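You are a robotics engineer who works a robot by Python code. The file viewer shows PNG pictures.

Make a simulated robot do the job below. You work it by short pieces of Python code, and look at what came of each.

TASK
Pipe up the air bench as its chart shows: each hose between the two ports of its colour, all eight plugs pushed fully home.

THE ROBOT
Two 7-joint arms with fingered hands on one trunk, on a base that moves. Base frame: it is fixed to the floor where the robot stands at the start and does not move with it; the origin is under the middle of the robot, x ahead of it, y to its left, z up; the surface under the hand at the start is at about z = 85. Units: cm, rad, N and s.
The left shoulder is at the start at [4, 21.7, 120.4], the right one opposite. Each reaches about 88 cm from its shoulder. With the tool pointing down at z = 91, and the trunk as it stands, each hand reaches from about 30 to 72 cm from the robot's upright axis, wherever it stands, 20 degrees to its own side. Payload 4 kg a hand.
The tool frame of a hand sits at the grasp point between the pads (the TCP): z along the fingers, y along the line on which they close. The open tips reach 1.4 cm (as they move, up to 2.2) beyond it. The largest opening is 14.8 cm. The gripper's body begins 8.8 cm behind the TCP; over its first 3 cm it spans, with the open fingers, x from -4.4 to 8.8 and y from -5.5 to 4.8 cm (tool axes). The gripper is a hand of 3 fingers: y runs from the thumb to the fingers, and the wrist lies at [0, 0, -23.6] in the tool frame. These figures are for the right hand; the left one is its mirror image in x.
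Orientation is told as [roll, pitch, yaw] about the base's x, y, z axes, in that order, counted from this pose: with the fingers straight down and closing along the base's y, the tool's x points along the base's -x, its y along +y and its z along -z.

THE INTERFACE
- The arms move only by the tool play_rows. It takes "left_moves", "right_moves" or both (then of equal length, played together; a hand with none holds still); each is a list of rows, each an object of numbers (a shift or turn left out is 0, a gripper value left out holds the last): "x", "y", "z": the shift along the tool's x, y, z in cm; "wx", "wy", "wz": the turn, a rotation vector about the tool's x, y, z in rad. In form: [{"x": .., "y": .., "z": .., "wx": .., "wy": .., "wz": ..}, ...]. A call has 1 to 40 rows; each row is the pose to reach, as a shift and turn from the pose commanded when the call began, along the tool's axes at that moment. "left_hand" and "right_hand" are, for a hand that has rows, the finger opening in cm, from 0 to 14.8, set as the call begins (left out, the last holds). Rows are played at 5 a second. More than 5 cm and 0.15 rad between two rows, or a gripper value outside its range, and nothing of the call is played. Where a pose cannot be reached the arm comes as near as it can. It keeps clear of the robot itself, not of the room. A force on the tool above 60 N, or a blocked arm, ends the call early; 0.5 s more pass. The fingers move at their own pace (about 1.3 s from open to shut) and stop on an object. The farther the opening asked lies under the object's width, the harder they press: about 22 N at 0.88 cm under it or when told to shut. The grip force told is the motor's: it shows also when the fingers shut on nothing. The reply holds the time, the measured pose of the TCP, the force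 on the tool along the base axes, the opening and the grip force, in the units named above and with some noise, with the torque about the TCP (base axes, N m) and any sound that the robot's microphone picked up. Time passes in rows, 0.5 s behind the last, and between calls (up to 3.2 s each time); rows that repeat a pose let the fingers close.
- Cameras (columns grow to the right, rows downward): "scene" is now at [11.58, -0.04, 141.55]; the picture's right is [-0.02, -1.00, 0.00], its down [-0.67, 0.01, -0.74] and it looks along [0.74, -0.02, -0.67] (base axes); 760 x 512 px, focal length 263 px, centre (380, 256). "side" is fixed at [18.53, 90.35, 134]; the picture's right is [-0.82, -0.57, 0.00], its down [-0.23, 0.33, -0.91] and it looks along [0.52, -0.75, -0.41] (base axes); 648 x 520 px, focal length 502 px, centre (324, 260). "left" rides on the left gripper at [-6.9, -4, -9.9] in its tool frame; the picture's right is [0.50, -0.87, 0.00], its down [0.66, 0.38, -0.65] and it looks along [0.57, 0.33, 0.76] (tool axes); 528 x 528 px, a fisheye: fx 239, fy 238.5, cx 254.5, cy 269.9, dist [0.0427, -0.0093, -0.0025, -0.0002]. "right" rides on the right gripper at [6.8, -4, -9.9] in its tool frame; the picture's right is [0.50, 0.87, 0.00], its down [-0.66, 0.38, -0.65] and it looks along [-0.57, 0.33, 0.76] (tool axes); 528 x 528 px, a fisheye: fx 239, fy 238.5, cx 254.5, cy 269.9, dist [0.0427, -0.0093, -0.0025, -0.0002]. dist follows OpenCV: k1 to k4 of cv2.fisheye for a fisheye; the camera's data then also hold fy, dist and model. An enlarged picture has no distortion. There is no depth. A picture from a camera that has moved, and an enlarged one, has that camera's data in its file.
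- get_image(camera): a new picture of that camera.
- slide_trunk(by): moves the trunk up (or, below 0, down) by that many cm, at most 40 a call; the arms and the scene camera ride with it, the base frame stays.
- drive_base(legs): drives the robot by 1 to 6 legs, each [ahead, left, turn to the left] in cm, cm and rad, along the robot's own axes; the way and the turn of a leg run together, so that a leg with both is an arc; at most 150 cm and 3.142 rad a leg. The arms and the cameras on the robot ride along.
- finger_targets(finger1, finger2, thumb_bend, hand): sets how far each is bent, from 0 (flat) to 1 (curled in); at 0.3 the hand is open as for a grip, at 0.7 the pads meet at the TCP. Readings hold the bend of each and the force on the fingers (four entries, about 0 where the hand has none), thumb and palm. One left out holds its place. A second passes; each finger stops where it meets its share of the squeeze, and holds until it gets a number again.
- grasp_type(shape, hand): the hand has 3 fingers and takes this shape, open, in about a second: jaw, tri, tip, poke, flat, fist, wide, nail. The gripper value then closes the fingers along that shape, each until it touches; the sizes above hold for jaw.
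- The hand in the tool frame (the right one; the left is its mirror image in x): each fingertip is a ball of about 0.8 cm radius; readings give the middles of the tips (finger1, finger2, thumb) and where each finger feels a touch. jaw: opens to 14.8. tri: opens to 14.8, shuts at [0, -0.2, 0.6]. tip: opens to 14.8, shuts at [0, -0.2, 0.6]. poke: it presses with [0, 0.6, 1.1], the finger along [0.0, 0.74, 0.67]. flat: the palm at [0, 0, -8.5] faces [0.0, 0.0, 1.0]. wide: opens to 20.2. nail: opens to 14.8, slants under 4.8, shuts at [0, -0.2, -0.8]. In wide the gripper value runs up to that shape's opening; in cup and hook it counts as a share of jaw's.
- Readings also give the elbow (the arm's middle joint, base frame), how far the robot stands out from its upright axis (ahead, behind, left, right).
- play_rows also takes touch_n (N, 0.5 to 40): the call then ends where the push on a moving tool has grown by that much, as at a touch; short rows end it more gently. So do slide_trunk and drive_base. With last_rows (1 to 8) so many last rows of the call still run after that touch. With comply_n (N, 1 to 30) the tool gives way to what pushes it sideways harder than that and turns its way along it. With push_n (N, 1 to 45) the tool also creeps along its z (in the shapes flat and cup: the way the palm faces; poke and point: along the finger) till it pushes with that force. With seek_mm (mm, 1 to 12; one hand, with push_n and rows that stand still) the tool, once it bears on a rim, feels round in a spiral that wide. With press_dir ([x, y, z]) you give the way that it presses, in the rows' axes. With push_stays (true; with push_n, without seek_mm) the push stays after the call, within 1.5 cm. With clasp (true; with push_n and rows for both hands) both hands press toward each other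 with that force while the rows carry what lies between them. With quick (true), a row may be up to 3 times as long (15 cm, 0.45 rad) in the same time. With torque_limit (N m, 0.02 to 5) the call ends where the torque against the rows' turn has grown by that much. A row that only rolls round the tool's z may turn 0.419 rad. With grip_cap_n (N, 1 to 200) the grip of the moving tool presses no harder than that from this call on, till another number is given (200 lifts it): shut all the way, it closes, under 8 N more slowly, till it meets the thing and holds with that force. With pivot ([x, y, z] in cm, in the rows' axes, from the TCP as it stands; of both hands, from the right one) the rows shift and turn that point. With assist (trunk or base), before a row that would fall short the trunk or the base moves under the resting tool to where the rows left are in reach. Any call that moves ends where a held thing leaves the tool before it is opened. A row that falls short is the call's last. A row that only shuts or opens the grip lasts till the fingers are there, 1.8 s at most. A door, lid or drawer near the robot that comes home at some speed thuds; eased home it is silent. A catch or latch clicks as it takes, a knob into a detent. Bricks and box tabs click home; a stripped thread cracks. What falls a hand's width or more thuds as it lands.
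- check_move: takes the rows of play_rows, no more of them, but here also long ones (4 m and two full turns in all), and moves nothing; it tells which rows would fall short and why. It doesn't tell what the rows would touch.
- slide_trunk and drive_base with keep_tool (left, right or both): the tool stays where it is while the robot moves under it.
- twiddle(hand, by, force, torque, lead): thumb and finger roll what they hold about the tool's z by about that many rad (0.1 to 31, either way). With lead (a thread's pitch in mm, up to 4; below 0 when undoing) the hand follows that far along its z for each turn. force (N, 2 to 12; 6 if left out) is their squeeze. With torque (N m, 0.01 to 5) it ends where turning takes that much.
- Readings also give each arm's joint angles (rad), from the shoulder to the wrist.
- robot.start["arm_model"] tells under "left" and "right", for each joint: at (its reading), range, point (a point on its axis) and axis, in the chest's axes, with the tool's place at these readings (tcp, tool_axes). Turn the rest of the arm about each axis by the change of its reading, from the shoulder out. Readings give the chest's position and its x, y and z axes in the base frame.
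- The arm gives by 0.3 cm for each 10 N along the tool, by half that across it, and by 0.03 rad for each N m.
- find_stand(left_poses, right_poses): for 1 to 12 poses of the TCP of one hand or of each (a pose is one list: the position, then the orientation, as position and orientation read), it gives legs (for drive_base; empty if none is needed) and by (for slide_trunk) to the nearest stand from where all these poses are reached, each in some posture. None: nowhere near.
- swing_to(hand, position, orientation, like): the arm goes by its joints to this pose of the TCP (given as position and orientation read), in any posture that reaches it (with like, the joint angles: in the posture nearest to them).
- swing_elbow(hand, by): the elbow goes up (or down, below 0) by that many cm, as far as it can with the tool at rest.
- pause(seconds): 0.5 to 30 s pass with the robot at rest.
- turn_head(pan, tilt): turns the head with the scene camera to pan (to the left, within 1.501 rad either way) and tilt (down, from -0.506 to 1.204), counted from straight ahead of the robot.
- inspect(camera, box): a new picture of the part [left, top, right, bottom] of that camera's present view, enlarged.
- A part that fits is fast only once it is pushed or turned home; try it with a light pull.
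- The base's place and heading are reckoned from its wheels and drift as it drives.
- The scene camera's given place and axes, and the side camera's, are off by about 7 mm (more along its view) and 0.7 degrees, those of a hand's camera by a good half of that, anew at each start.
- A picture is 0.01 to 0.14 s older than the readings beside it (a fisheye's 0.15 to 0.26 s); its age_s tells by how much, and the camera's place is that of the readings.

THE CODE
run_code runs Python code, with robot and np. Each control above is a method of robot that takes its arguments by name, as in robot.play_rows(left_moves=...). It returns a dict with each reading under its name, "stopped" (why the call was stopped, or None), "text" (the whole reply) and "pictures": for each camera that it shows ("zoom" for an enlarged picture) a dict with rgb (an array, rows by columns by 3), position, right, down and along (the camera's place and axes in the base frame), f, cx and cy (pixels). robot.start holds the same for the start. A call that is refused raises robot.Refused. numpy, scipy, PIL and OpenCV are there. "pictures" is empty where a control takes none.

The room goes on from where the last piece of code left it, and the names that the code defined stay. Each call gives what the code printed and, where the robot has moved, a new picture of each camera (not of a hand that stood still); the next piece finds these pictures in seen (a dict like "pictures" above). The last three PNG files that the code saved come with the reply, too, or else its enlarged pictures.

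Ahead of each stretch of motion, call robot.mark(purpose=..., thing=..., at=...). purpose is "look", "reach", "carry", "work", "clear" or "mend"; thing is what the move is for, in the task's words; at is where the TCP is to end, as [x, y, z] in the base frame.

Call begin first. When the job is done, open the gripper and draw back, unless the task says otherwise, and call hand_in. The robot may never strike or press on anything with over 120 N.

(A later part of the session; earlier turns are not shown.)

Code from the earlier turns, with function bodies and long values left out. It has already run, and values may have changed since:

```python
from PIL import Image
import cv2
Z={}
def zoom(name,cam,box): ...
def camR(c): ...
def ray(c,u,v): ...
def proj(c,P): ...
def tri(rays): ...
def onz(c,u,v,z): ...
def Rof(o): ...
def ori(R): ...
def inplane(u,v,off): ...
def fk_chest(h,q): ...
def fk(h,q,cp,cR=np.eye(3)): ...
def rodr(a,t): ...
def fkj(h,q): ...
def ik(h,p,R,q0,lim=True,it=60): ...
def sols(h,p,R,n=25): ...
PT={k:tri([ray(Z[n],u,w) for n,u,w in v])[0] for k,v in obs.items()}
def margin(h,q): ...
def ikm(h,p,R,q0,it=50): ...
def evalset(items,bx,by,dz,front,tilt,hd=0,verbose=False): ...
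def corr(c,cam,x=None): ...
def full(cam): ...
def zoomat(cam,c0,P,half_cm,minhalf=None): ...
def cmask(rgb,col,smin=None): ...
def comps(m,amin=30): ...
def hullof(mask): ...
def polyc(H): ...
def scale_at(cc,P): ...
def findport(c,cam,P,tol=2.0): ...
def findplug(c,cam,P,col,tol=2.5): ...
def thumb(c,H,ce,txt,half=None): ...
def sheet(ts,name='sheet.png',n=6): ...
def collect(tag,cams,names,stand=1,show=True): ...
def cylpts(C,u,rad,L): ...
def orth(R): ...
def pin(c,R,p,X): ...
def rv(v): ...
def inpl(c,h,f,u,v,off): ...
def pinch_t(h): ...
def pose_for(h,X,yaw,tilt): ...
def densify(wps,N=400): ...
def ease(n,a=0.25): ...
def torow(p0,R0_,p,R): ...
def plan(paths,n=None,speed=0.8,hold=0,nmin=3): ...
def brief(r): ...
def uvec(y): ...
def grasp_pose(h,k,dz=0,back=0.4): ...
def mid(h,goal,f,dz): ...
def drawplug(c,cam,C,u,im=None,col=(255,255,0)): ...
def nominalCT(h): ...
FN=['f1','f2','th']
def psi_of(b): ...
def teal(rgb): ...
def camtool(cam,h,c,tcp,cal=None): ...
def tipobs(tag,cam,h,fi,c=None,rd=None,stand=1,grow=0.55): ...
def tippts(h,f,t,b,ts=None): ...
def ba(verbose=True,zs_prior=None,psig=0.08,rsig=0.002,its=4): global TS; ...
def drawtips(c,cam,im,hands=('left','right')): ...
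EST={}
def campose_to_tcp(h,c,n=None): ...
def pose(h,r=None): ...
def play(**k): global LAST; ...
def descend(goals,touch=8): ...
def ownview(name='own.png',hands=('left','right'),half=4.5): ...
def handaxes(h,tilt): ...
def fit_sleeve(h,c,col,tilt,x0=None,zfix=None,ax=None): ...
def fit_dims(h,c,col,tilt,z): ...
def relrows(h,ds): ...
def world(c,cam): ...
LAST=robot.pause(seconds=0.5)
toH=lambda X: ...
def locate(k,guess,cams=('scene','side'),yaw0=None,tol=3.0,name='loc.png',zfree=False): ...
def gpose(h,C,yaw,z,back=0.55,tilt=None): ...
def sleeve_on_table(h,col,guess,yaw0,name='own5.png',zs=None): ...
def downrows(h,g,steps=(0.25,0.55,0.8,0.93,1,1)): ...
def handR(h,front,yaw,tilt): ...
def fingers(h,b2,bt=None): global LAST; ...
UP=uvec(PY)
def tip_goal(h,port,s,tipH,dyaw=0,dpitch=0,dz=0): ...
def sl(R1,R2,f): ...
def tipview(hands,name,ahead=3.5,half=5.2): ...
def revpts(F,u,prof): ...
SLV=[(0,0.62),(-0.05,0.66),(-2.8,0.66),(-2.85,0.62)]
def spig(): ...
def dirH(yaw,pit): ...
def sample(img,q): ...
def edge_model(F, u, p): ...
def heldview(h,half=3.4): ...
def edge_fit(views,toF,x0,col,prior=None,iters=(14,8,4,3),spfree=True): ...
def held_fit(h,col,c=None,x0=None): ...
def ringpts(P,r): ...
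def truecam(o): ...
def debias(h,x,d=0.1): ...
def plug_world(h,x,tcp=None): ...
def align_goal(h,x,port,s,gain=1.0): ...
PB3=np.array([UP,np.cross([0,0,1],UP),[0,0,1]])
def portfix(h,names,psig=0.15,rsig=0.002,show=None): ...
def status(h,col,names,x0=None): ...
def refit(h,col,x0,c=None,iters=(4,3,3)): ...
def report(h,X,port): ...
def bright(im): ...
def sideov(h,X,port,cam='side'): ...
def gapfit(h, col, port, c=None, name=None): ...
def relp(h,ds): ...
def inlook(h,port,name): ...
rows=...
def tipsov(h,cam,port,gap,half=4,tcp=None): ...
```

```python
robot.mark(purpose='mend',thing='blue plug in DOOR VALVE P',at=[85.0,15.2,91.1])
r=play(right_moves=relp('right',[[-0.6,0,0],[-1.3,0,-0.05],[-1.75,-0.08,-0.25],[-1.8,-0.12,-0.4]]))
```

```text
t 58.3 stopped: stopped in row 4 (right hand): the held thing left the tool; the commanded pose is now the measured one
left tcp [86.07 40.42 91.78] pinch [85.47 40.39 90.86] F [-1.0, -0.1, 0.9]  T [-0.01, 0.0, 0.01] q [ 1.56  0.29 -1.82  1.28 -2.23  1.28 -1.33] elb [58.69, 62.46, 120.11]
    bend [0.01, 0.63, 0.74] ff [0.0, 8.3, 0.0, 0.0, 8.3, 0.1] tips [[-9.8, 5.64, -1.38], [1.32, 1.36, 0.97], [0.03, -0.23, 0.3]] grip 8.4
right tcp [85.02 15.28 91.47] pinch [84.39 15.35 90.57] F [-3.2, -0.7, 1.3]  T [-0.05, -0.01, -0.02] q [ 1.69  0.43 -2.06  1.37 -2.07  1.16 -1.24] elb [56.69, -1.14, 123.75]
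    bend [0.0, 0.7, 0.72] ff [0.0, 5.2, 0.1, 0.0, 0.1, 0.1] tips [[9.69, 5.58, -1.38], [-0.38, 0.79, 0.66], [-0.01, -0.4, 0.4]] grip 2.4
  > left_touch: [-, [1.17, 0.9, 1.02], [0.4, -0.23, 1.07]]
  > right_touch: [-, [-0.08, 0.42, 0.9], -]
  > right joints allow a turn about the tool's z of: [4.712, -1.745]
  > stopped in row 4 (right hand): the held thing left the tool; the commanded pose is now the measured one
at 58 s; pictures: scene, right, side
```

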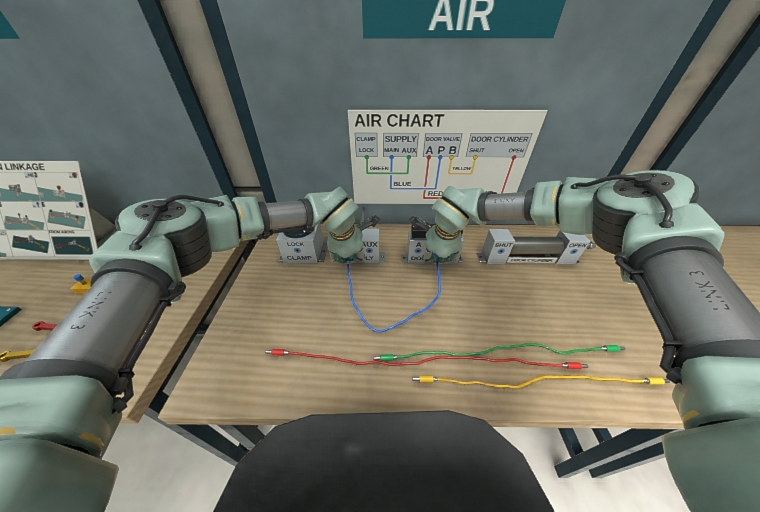

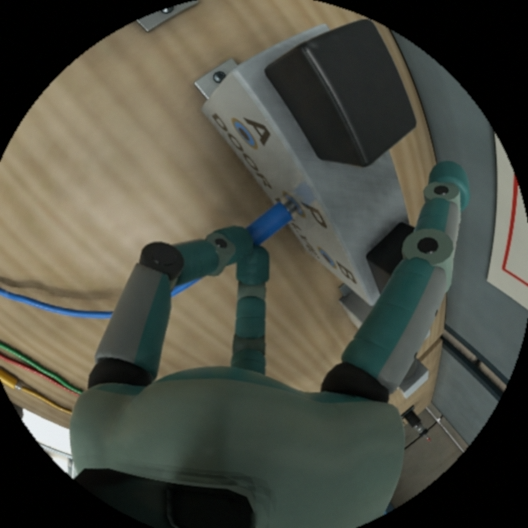

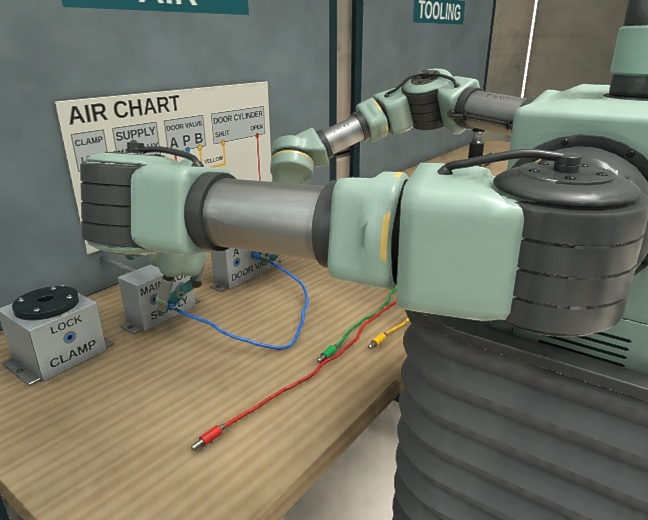

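```python
ts=portfix('right',['A','B'])
Image.fromarray(np.hstack([tipsov('right','right','P',0.6,tcp=campose_to_tcp('right',full('right')))[:520],tipsov('right','side','P',0.6,tcp=EST['right'])])).save('t11.png')
p,R=EST['right'];print(PB3@(p+R@pinch_t('right')-PT['P']))
```

```text
right ports ['A', 'B'] pose fix [ 0.17  0.03 -0.07] [0.14 0.33 0.56] res 0.38
f2 cap centre [-4.11 -0.88  0.42]
th cap centre [-4.33  0.69  0.55]
[-4.75  0.26  0.17]
at 58 s; pictures: t11.png
```

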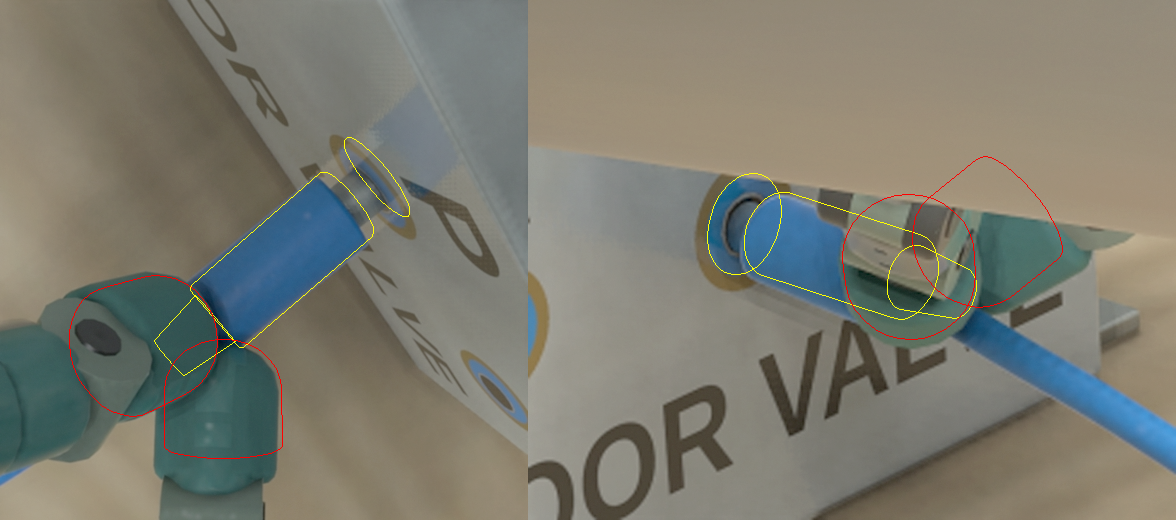

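```python
EST.clear()
robot.mark(purpose='work',thing='blue plug into DOOR VALVE P',at=[86.5,15.2,91.0])
ds=[[-0.25,0,-0.1],[-0.35,-0.05,-0.4],[-0.3,-0.08,-0.62]]+[[s,-0.08,-0.62] for s in (0,0.3,0.6,0.85,1.1,1.3,1.5,1.7,1.85,2.0,2.0,2.0)]
r=play(right_moves=relp('right',ds),touch_n=25)
Image.fromarray(np.hstack([tipsov('right','right','P',0.6)[:520],tipsov('right','side','P',0.6)])).save('t12.png')
```

```text
t 61.0 stopped: stopped in row 11 (right hand): the force on the tool changed by as much as was asked; the commanded pose now lies on the row's line, as far along as the tool got
left tcp [86.06 40.5  91.84] pinch [85.46 40.47 90.92] F [-1.4, 0.2, 0.2]  T [0.02, 0.01, 0.01] q [ 1.56  0.28 -1.81  1.27 -2.23  1.27 -1.33] elb [58.48, 62.38, 119.73]
    bend [0.01, 0.63, 0.74] ff [0.0, 8.4, 0.0, 0.1, 8.3, 0.1] tips [[-9.8, 5.64, -1.38], [1.32, 1.36, 0.97], [0.03, -0.23, 0.3]] grip 8.6
right tcp [85.   15.42 91.04] pinch [84.36 15.5  90.15] F [-15.0, 0.4, 7.2]  T [-0.06, 0.09, -0.12] q [ 1.68  0.42 -2.06  1.33 -2.05  1.17 -1.26] elb [57.1, -0.78, 123.38]
    bend [0.0, 0.7, 0.72] ff [0.0, 17.4, 0.0, 0.0, 6.2, 0.1] tips [[9.69, 5.58, -1.38], [-0.28, 0.89, 0.59], [0.02, -0.36, 0.36]] grip 12.1
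  > left_touch: [-, [1.07, 0.9, 0.98], [0.53, -0.19, 1.08]]
  > right_touch: [-, [0.12, 0.96, 0.95], [0.28, 0.07, 0.75]]
  > right joints allow a turn about the tool's z of: [4.712, -1.745]
  > stopped in row 11 (right hand): the force on the tool changed by as much as was asked; the commanded pose now lies on the row's line, as far along as the tool got
f2 cap centre [-3.9  -0.97  0.04]
th cap centre [-4.19  0.62  0.11]
at 61 s; pictures: scene, right, side, t12.png
```

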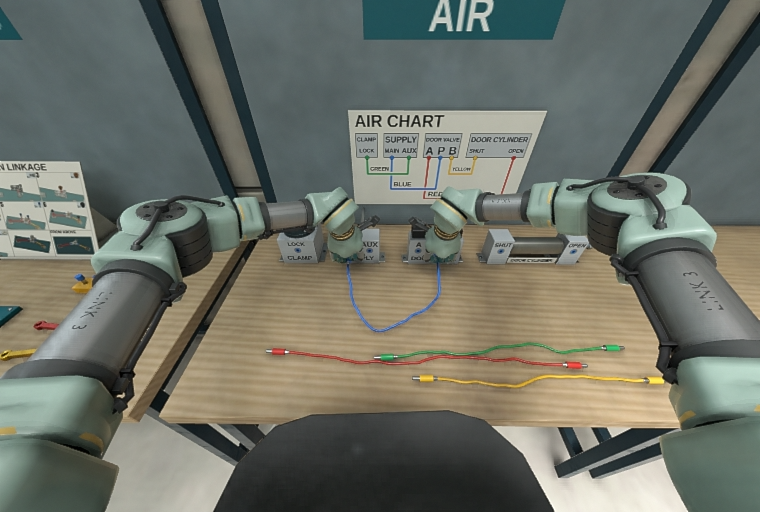

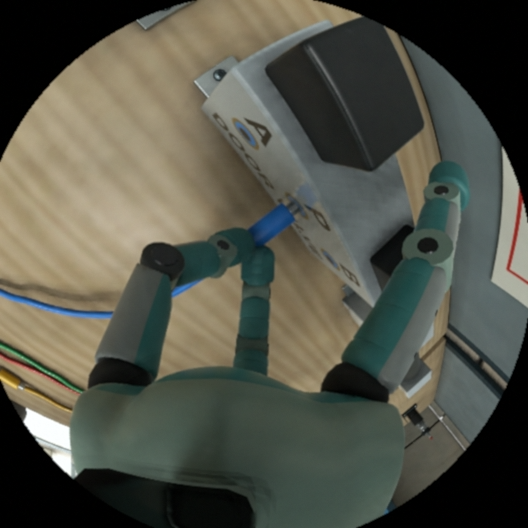

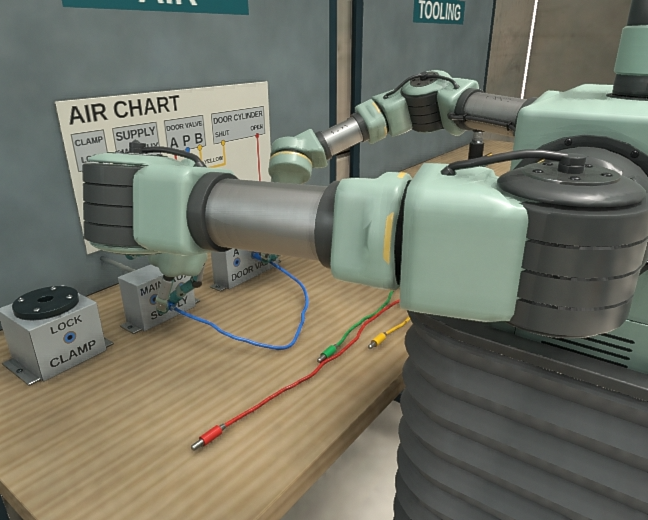

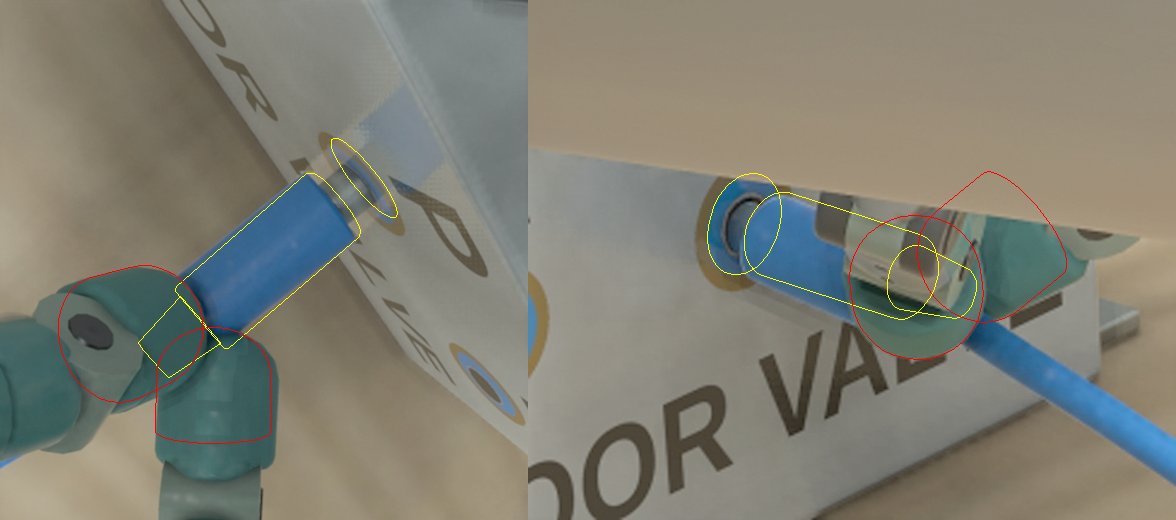

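```python
def nudge(h,d,n=3,hold=3,**k):
    d=np.array(d,float);return play(**{h+'_moves':relp(h,[d*(i+1)/n for i in range(n)]+[d]*hold)},**k)
r=nudge('right',[0.15,0,0.35])
Image.fromarray(np.hstack([tipsov('right','right','P',0.6)[:520],tipsov('right','side','P',0.6)])).save('t13.png')
```

```text
t 62.4 stopped: None
left tcp [85.88 40.44 91.96] pinch [85.28 40.41 91.04] F [0.0, -0.4, -0.8] [-0.06, 0.23, -0.01] T [-0.03, -0.03, 0.01] q [ 1.56  0.28 -1.81  1.27 -2.23  1.27 -1.33] elb [58.41, 62.29, 120.06]
    bend [0.01, 0.63, 0.74] ff [0.0, 8.5, 0.0, 0.0, 8.3, 0.1] tips [[-9.8, 5.64, -1.38], [1.32, 1.36, 0.97], [0.03, -0.23, 0.3]] grip 8.5
right tcp [85.08 15.39 91.16] pinch [84.44 15.46 90.26] F [-15.5, -1.0, 4.4] [-15.49, -0.23, 4.42] T [-0.05, 0.1, -0.05] q [ 1.68  0.42 -2.06  1.34 -2.05  1.16 -1.26] elb [56.81, -0.44, 123.75]
    bend [0.0, 0.7, 0.72] ff [0.1, 15.0, 0.0, 0.0, 6.7, 0.0] tips [[9.69, 5.58, -1.38], [-0.29, 1.05, 0.56], [0.01, -0.23, 0.35]] grip 11.1
  > left_touch: [-, [1.05, 0.87, 0.97], [0.44, -0.22, 1.1]]
  > right_touch: [-, [0.06, 0.94, 0.89], [0.44, -0.05, 1.04]]
  > right joints allow a turn about the tool's z of: [4.712, -1.745]
f2 cap centre [-3.91 -1.    0.12]
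th cap centre [-4.21  0.62  0.17]
at 62 s; pictures: scene, side, t13.png
```

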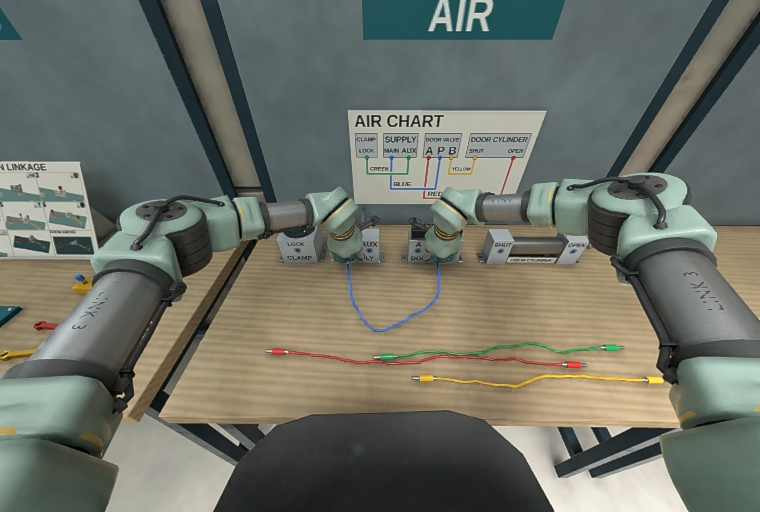

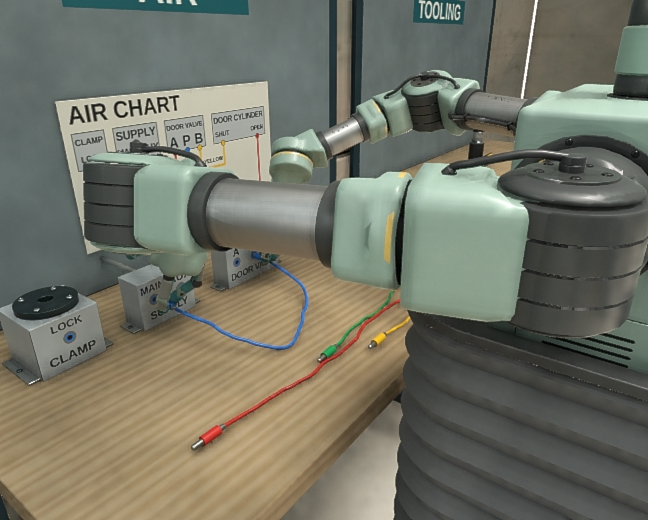

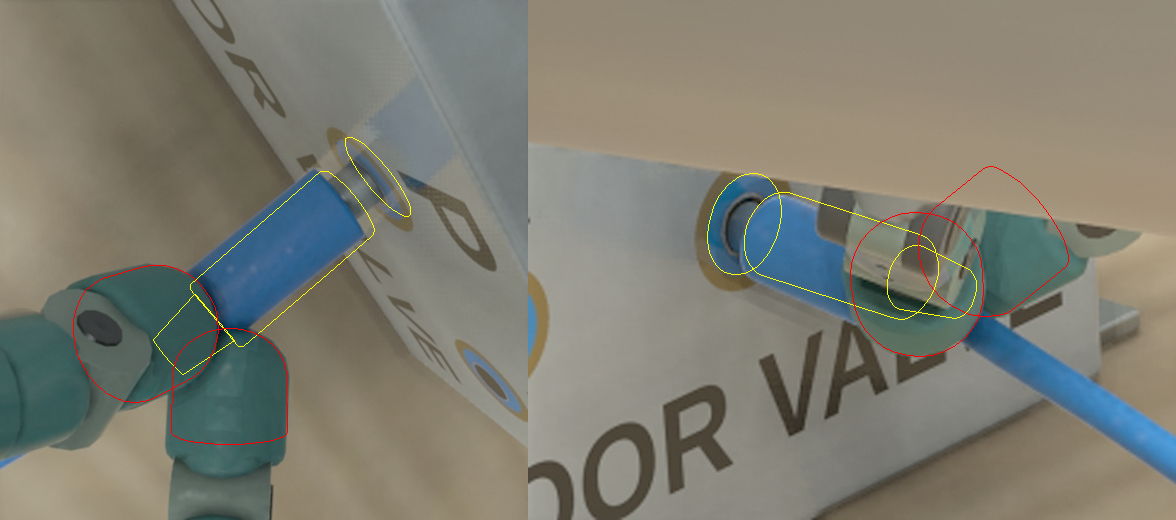

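```python
r=nudge('right',[0.45,0,0.6],n=4)
Image.fromarray(np.hstack([tipsov('right','right','P',0.6)[:520],tipsov('right','side','P',0.6)])).save('t14.png')
```

```text
t 63.9 stopped: None
left tcp [86.08 40.41 92.01] pinch [85.48 40.38 91.09] F [0.3, -0.1, -0.1] [0.02, 0.17, -0.06] T [-0.01, -0.02, 0.03] q [ 1.56  0.28 -1.82  1.28 -2.23  1.27 -1.33] elb [58.61, 62.42, 120.06]
    bend [0.01, 0.63, 0.74] ff [0.0, 8.4, 0.0, 0.0, 8.3, 0.0] tips [[-9.8, 5.64, -1.38], [1.32, 1.36, 0.97], [0.03, -0.23, 0.3]] grip 8.5
right tcp [85.7  15.4  91.77] pinch [85.06 15.47 90.87] F [-10.7, 0.7, 1.8] [-12.68, 1.25, 1.29] T [0.03, 0.1, -0.03] q [ 1.69  0.41 -2.05  1.32 -2.03  1.17 -1.29] elb [56.82, -0.69, 123.77]
    bend [0.0, 0.69, 0.72] ff [0.0, 9.3, 0.1, 0.0, 7.5, 0.1] tips [[9.69, 5.58, -1.38], [-0.33, 1.06, 0.68], [0.01, -0.23, 0.35]] grip 8.8
  > left_touch: [-, [1.11, 0.93, 1.07], [0.45, -0.2, 1.08]]
  > right_touch: [-, [-0.05, 0.95, 1.12], [0.32, -0.11, 1.08]]
  > right joints allow a turn about the tool's z of: [4.712, -1.745]
  > heard: snap
f2 cap centre [-3.22 -1.1   0.5 ]
th cap centre [-3.53  0.55  0.67]
at 64 s; pictures: scene, right, side, t14.png
```

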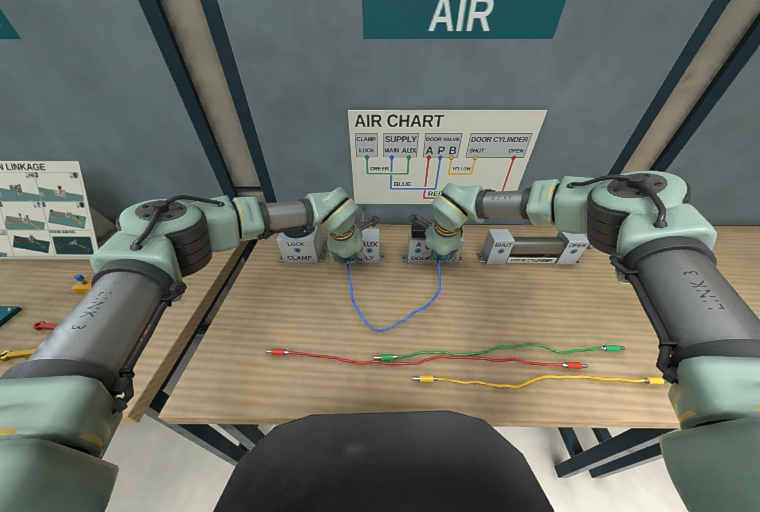

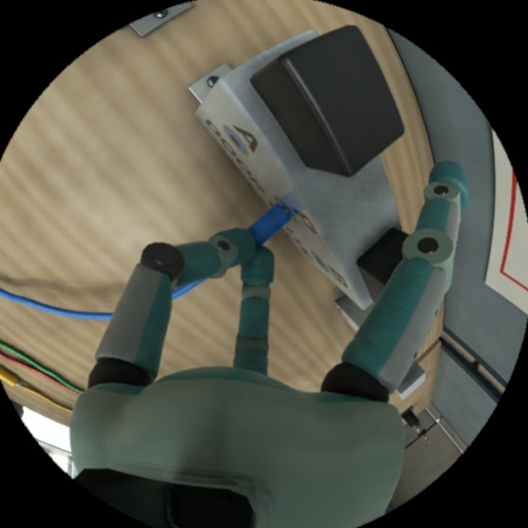

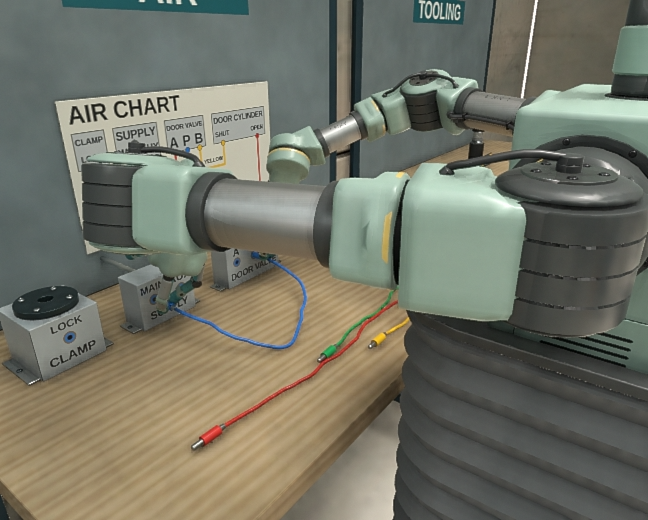

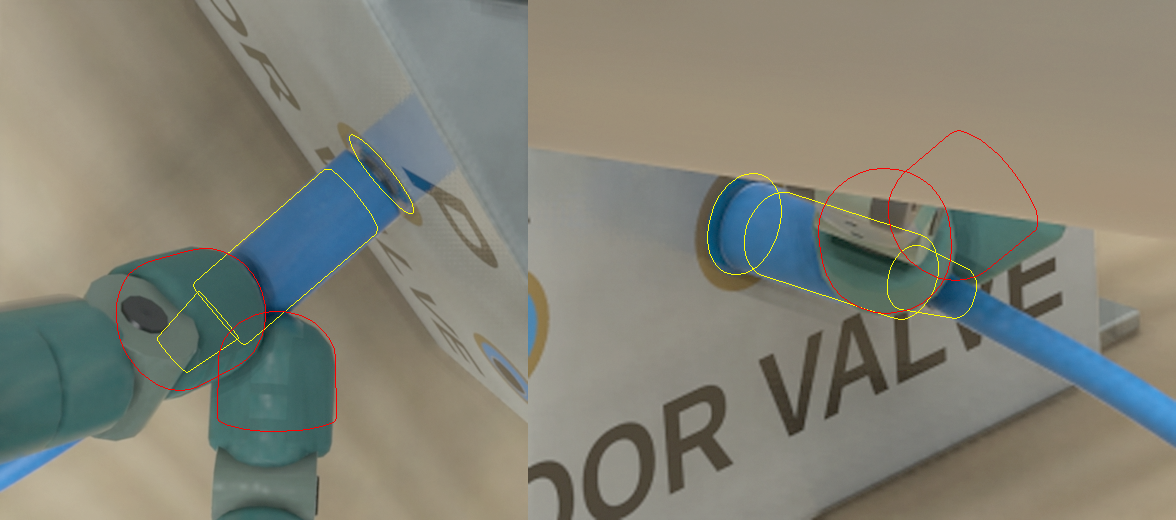

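```python
CUR={}
c0=corr(full('scene'),'scene')
for k,uv in [('gR',(613,348)),('gL',(386,357)),('rL',(277,352)),('rR',(575,365)),('yL',(426,379)),('yR',(655,380))]:
    g=onz(c0,uv[0],uv[1],85.71);CUR[k]=locate(k,g,('scene',),name='loc_'+k+'.png')
a=zoom('q1','scene',[340,320,466,405]);b=zoomat('side',full('side'),CUR['gL'][0],7,minhalf=20)
Image.fromarray(np.hstack([a['rgb'],b['rgb'][:512]])).save('q1.png')
tipview(('right',),'t15.png',ahead=3.2,half=2.6)
Image.fromarray(bright(Z['tip_right']['rgb'])).save('t15.png')
```

```text
gR [ 58.83 -21.43  -1.59  -0.    -0.  ] -91.358641698472 res 0.03750071347741196 ['scene']
gL [58.16 31.06  1.59  0.    0.  ] 90.87126083721535 res 0.02523783450481669 ['scene']
rL [60.2  56.01  1.49 -0.    0.  ] 85.62116240229096 res 0.015046289300726257 ['scene']
rR [ 55.05 -10.17  -1.66  -0.     0.  ] -94.94050434256523 res 0.02711406980473735 ['scene']
yL [53.12 22.9   1.54  0.    0.  ] 87.96514410599596 res 0.02011107606060239 ['scene']
yR [ 51.28 -25.39  -1.62  -0.    -0.  ] -92.92275155903938 res 0.053037325917897046 ['scene']
at 64 s; pictures: loc_yR.png, q1.png, t15.png
```

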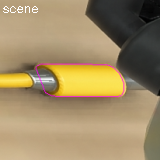

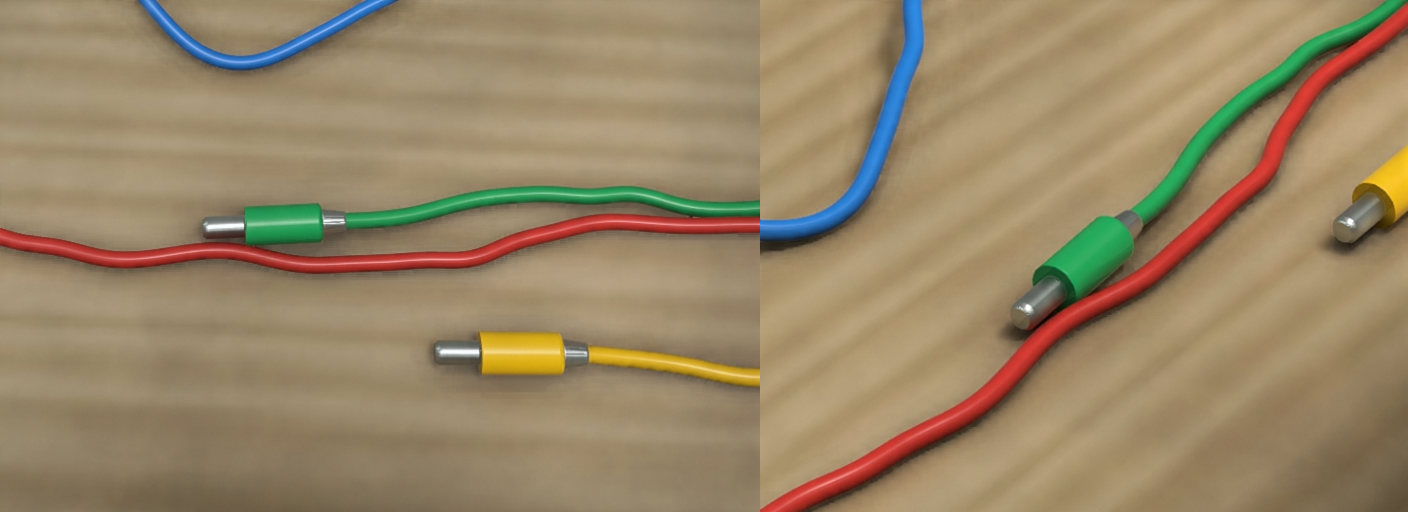

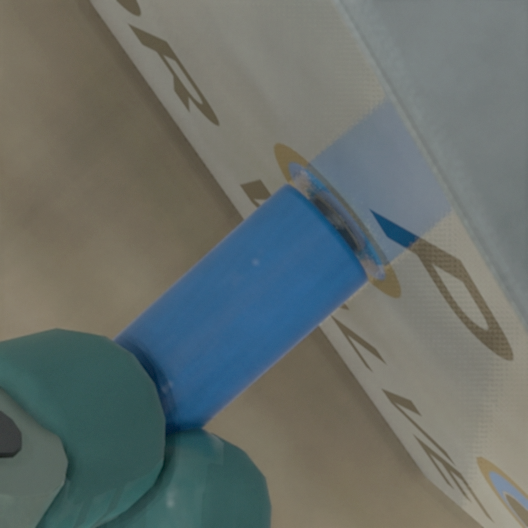

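```python
EST.clear()
HOV=88.3
g=gpose('right',CUR['rR'][0],CUR['rR'][1],HOV,back=0.45)
p,R=pose('right')
wp=[(p-UP*1.4+[0,0,0.3],R),(p-UP*4+[0,0,4],R),(p*0.45+g[0]*0.55+[0,0,7],sl(R,g[1],0.6)),(g[0]+[0.3,0.3,3],g[1]),g]
mv=plan({'right':wp},speed=0.8)
print(len(mv['right_moves']),robot.check_move(**mv)['text'])
robot.mark(purpose='clear',thing='blue plug in P, on to the red hose',at=[float(v) for v in g[0]])
r=play(**mv)
```

```text
20 every row is in reach
right fingertips at the last pose, as now bent (base frame): [[54.7, -19.8, 95.2], [54.3, -10.9, 88.3], [55.7, -10.6, 88.5]]
t 64.9 stopped: stopped in row 3 (right hand): the held thing left the tool; the commanded pose is now the measured one
left tcp [86.01 40.54 91.9 ] pinch [85.41 40.51 90.98] F [0.0, 0.6, 0.0]  T [-0.01, -0.01, 0.01] q [ 1.56  0.29 -1.82  1.28 -2.23  1.28 -1.32] elb [58.75, 62.74, 120.21]
    bend [0.01, 0.63, 0.74] ff [0.0, 8.4, 0.0, 0.0, 8.2, 0.1] tips [[-9.8, 5.64, -1.38], [1.32, 1.36, 0.97], [0.03, -0.23, 0.3]] grip 7.9
right tcp [84.93 15.26 92.12] pinch [84.3  15.33 91.22] F [0.3, 0.0, -0.2]  T [0.01, 0.0, -0.02] q [ 1.71  0.44 -2.06  1.38 -2.06  1.17 -1.24] elb [56.39, -1.48, 124.37]
    bend [0.0, 0.74, 0.71] ff [0.1, 0.1, 0.0, 0.1, 0.0, 0.0] tips [[9.69, 5.58, -1.38], [0.63, 0.76, 0.27], [-0.03, -0.59, 0.45]] grip 0.0
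  > left_touch: [-, [1.08, 0.85, 0.97], [0.53, -0.19, 1.07]]
  > right joints allow a turn about the tool's z of: [4.712, -1.745]
  > stopped in row 3 (right hand): the held thing left the tool; the commanded pose is now the measured one
at 65 s; pictures: scene, right, side
```

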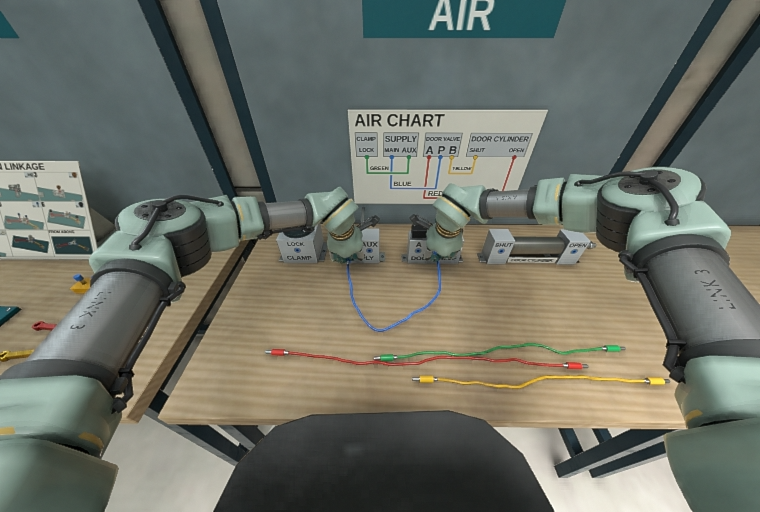

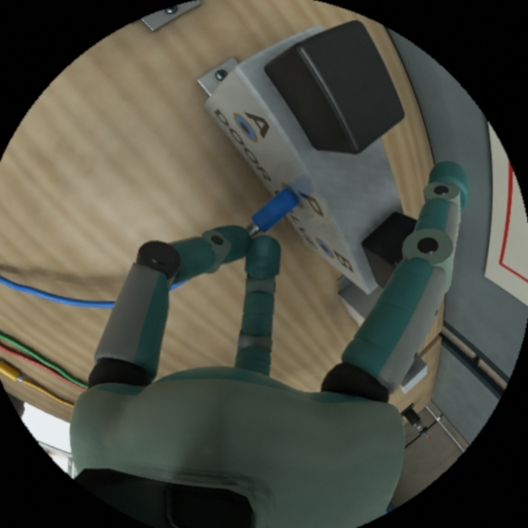

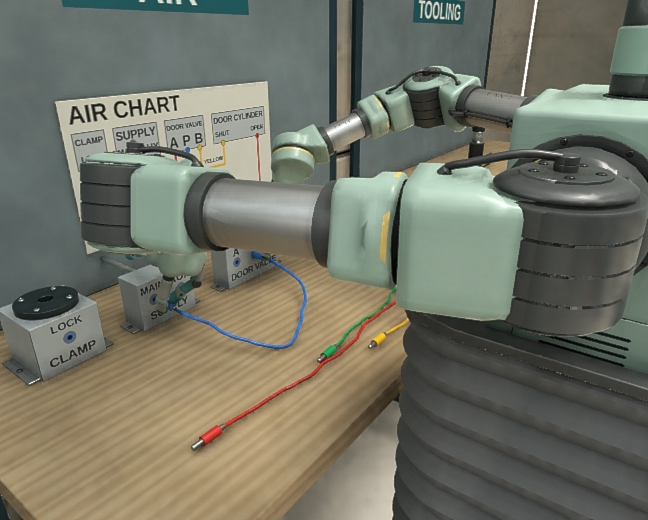

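```python
r=fingers('right',0.635)
p,R=pose('right')
wp=[(p-UP*3+[0,0,3.5],R),(p*0.45+g[0]*0.55+[0,0,7],sl(R,g[1],0.6)),(g[0]+[0.3,0.3,3],g[1]),g]
mv=plan({'right':wp},speed=0.8)
robot.mark(purpose='reach',thing='red hose, right plug',at=[float(v) for v in g[0]])
r=play(**mv)
```

```text
t 66.0 stopped: None
left tcp [85.97 40.49 91.92] pinch [85.37 40.46 91.  ] F [-0.2, 0.8, -0.7] [0.01, -0.22, -0.15] T [0.03, -0.04, -0.03] q [ 1.56  0.29 -1.82  1.28 -2.23  1.28 -1.32] elb [58.75, 62.74, 120.21]
    bend [0.01, 0.63, 0.74] ff [0.0, 8.5, 0.0, 0.0, 8.3, 0.0] tips [[-9.8, 5.64, -1.38], [1.32, 1.36, 0.97], [0.03, -0.23, 0.3]] grip 8.6
right tcp [84.86 15.23 92.14] pinch [84.23 15.3  91.24] F [-0.6, -0.4, 0.4] [0.04, -0.04, -0.03] T [0.01, -0.03, -0.03] q [ 1.71  0.44 -2.06  1.39 -2.07  1.17 -1.24] elb [56.69, -1.33, 124.34]
    bend [0.0, 0.64, 0.63] ff [0.0, 0.0, 0.0, 0.1, 0.0, 0.0] tips [[9.69, 5.58, -1.38], [-1.58, 0.82, 0.51], [-0.02, -2.06, 0.68]] grip 0.0
  > left_touch: [-, [1.03, 0.84, 1.0], [0.45, -0.21, 1.11]]
t 70.5 stopped: None
left tcp [86.12 40.32 91.84] pinch [85.52 40.29 90.92] F [0.6, 0.4, -0.4]  T [-0.01, -0.03, 0.02] q [ 1.56  0.29 -1.82  1.28 -2.23  1.27 -1.33] elb [58.68, 62.31, 119.95]
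    bend [0.01, 0.63, 0.74] ff [0.0, 8.4, 0.0, 0.1, 8.3, 0.1] tips [[-9.8, 5.64, -1.38], [1.32, 1.36, 0.97], [0.03, -0.23, 0.3]] grip 8.2
right tcp [ 54.93 -10.28  89.13] pinch [54.98 -9.73 88.17] F [-0.5, 0.4, 0.4]  T [0.05, -0.01, 0.0] q [ 1.82  1.09 -2.3   2.17 -2.54  1.85  0.11] elb [41.38, -19.5, 123.75]
    bend [0.0, 0.63, 0.63] ff [0.1, 0.0, 0.0, 0.1, 0.0, 0.0] tips [[9.69, 5.58, -1.38], [-1.8, 0.99, 0.58], [-0.02, -2.06, 0.68]] grip 0.0
  > left_touch: [-, [1.0, 0.9, 1.0], [0.55, -0.17, 1.13]]
  > right joints allow a turn about the tool's z of: [3.142, -3.142]
at 71 s; pictures: scene, right, side
```

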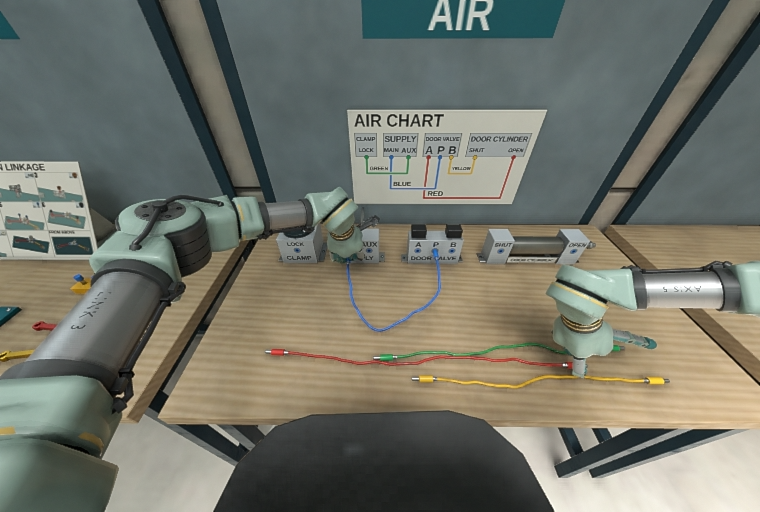

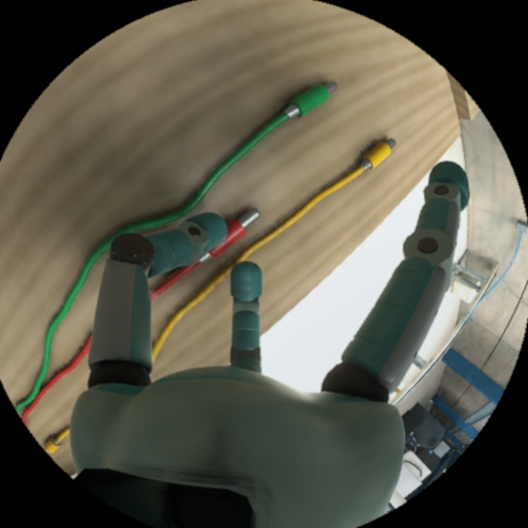

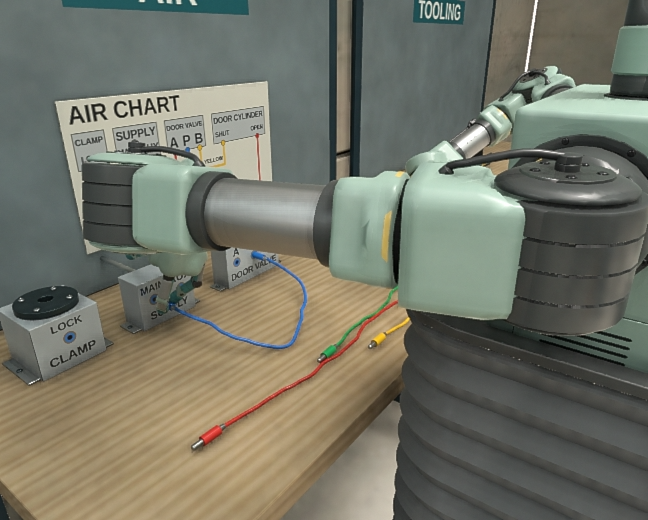

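```python
ts=portfix('left',['MAIN','AUX'])
xl0=np.array([2.41,0.5,-0.14,np.radians(-1.91),np.radians(4.05)])
xl,il=refit('left','b',xl0);report('left',debias('left',xl),'MAIN');eL=report('left',debias('left',xl0,0.15),'MAIN')
a=zoomat('side',full('side'),PT['P']-2*UP,4,minhalf=15)
Image.fromarray(bright(np.hstack([il[:520],sideov('left',debias('left',xl0,0.15),'MAIN'),a['rgb']]))).save('f7.png')
```

```text
left ports ['MAIN', 'AUX'] pose fix [-0.01 -0.08  0.  ] [0.25 0.51 0.14] res 0.73
left front [2.36 0.4  0.03] yaw,pitch [-2.03  2.8 ] tip [3.97 0.34 0.1 ] res 0.73
    left tip-port (along,left,up) [-0.69 -0.33  0.27] dir [-0.66 -1.27]
    left tip-port (along,left,up) [-0.64 -0.2   0.09] dir [-0.54 -0.01]
at 71 s; pictures: f7.png
```

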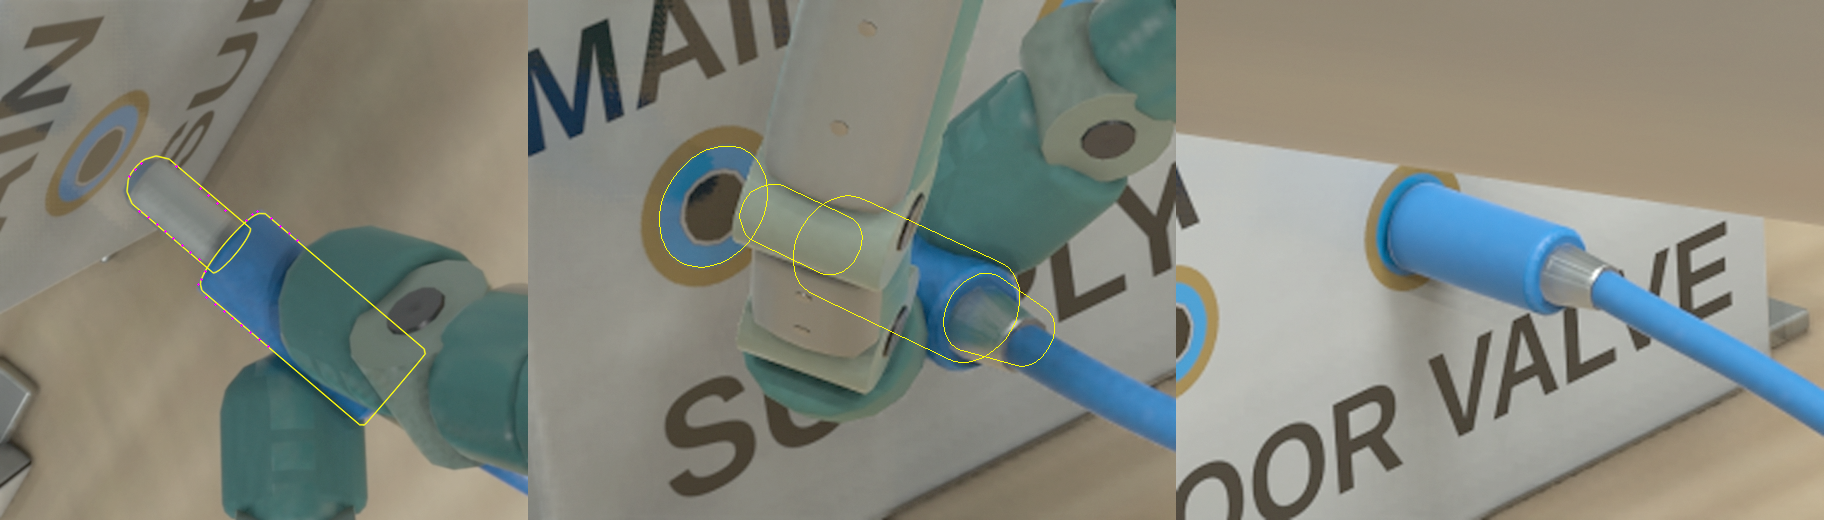

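```python
EST.clear()
def feed(h,e,upto=0.95,touch=6):
    s0=-e[0];ds=[]
    for s in np.r_[s0*0.3,s0*0.65,s0*0.95,np.arange(s0+0.2,s0+upto+0.01,0.19)]:
        f=min(1,s/(s0*0.6));ds.append([s,-e[1]*f,-e[2]*f])
    return relp(h,ds+[ds[-1]]*3)
robot.mark(purpose='work',thing='blue plug into SUPPLY MAIN',at=[float(v) for v in pose('left')[0]+UP*2.2])
r=play(left_moves=feed('left',[-0.66,-0.18,0.05],upto=1.15),touch_n=9)
tipview(('left',),'t16.png',ahead=2.0,half=3.6)
Image.fromarray(bright(Z['tip_left']['rgb'])).save('t16.png')
```

```text
t 73.1 stopped: None
left tcp [87.84 40.46 91.93] pinch [87.23 40.43 91.01] F [-4.2, -0.2, 0.2] [-3.45, -0.2, -0.08] T [0.0, 0.02, 0.0] q [ 1.55  0.25 -1.8   1.17 -2.18  1.26 -1.41] elb [58.76, 61.33, 119.66]
    bend [0.01, 0.63, 0.74] ff [0.0, 8.5, 0.0, 0.1, 9.0, 0.0] tips [[-9.8, 5.64, -1.38], [1.39, 1.34, 0.98], [0.03, -0.23, 0.3]] grip 8.8
right tcp [ 54.91 -10.28  89.15] pinch [54.96 -9.73 88.19] F [0.3, 0.0, -0.3] [0.15, 0.02, -0.07] T [0.01, 0.0, 0.0] q [ 1.82  1.09 -2.3   2.17 -2.54  1.85  0.11] elb [41.38, -19.5, 123.75]
    bend [0.0, 0.63, 0.63] ff [0.1, 0.0, 0.1, 0.0, 0.0, 0.0] tips [[9.69, 5.58, -1.38], [-1.8, 0.99, 0.58], [-0.02, -2.06, 0.68]] grip 0.0
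  > left_touch: [-, [1.15, 0.83, 0.97], [0.46, -0.22, 1.15]]
  > left joints allow a turn about the tool's z of: [1.571, -4.712]
at 73 s; pictures: scene, left, side, t16.png
```

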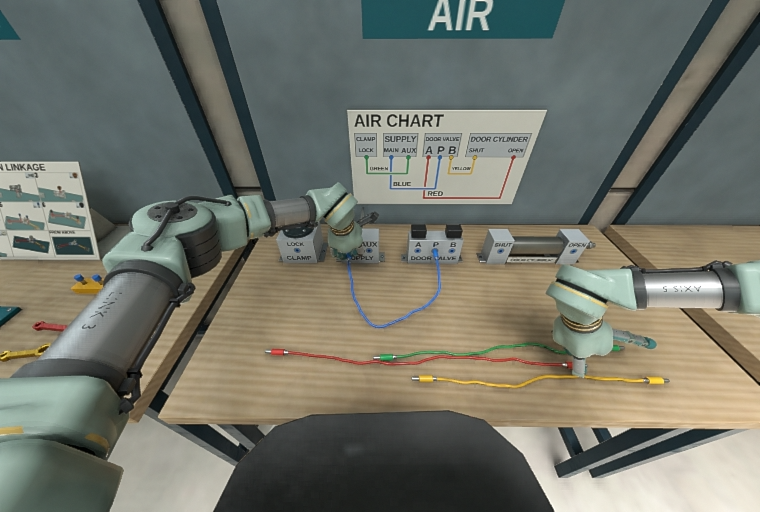

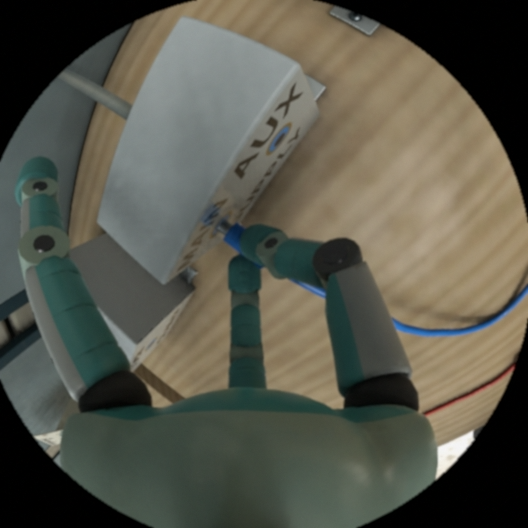

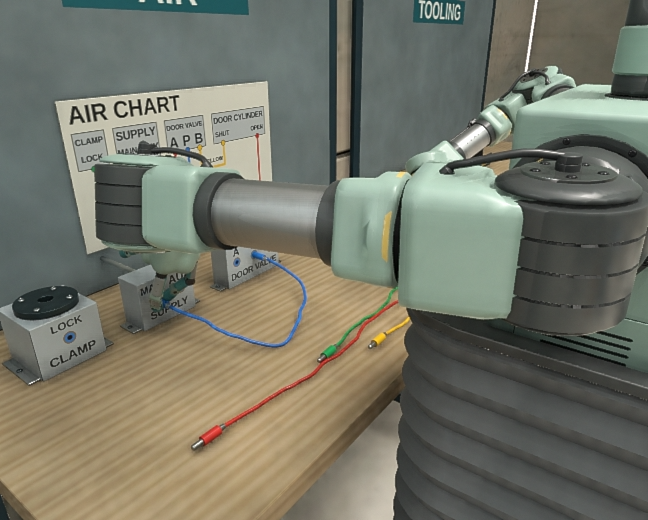

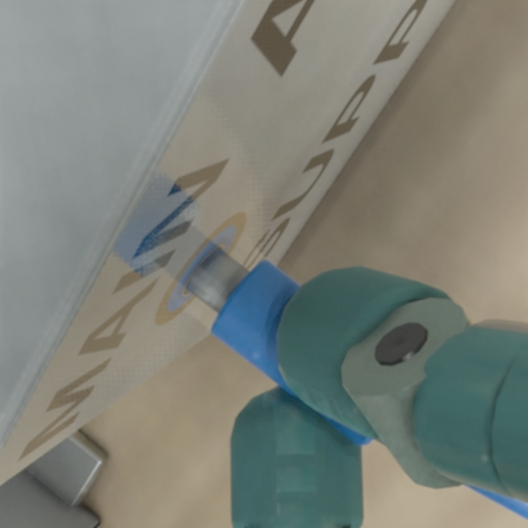

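```python
r=play(left_moves=relp('left',[[s,0,0.12*s] for s in (0.2,0.4,0.6,0.8,0.95,1.1,1.2,1.2,1.2,1.2)]),touch_n=20)
tipview(('left',),'t17.png',ahead=2.0,half=3.6)
Image.fromarray(bright(Z['tip_left']['rgb'])).save('t17.png')
```

```text
t 75.3 stopped: None
left tcp [88.79 40.39 92.08] pinch [88.18 40.36 91.16] F [-8.4, 0.8, 1.5] [-8.68, 0.03, 1.24] T [0.02, 0.14, 0.04] q [ 1.54  0.22 -1.8   1.09 -2.15  1.25 -1.47] elb [58.76, 60.17, 119.44]
    bend [0.01, 0.61, 0.74] ff [0.0, 9.1, 0.1, 0.0, 8.8, 0.0] tips [[-9.8, 5.64, -1.38], [1.87, 1.01, 1.09], [0.03, -0.23, 0.3]] grip 8.9
right tcp [ 54.88 -10.29  89.17] pinch [54.93 -9.74 88.21] F [1.0, -0.2, -0.7] [-0.04, -0.43, 0.05] T [-0.03, 0.0, 0.01] q [ 1.82  1.09 -2.3   2.16 -2.54  1.85  0.11] elb [41.38, -19.5, 123.75]
    bend [0.0, 0.63, 0.63] ff [0.0, 0.0, 0.1, 0.0, 0.0, 0.0] tips [[9.69, 5.58, -1.38], [-1.8, 0.99, 0.58], [-0.02, -2.06, 0.68]] grip 0.1
  > left_touch: [-, [1.63, 0.57, 1.13], [0.52, -0.35, 1.16]]
  > left joints allow a turn about the tool's z of: [1.571, -4.887]
at 75 s; pictures: scene, left, side, t17.png
```

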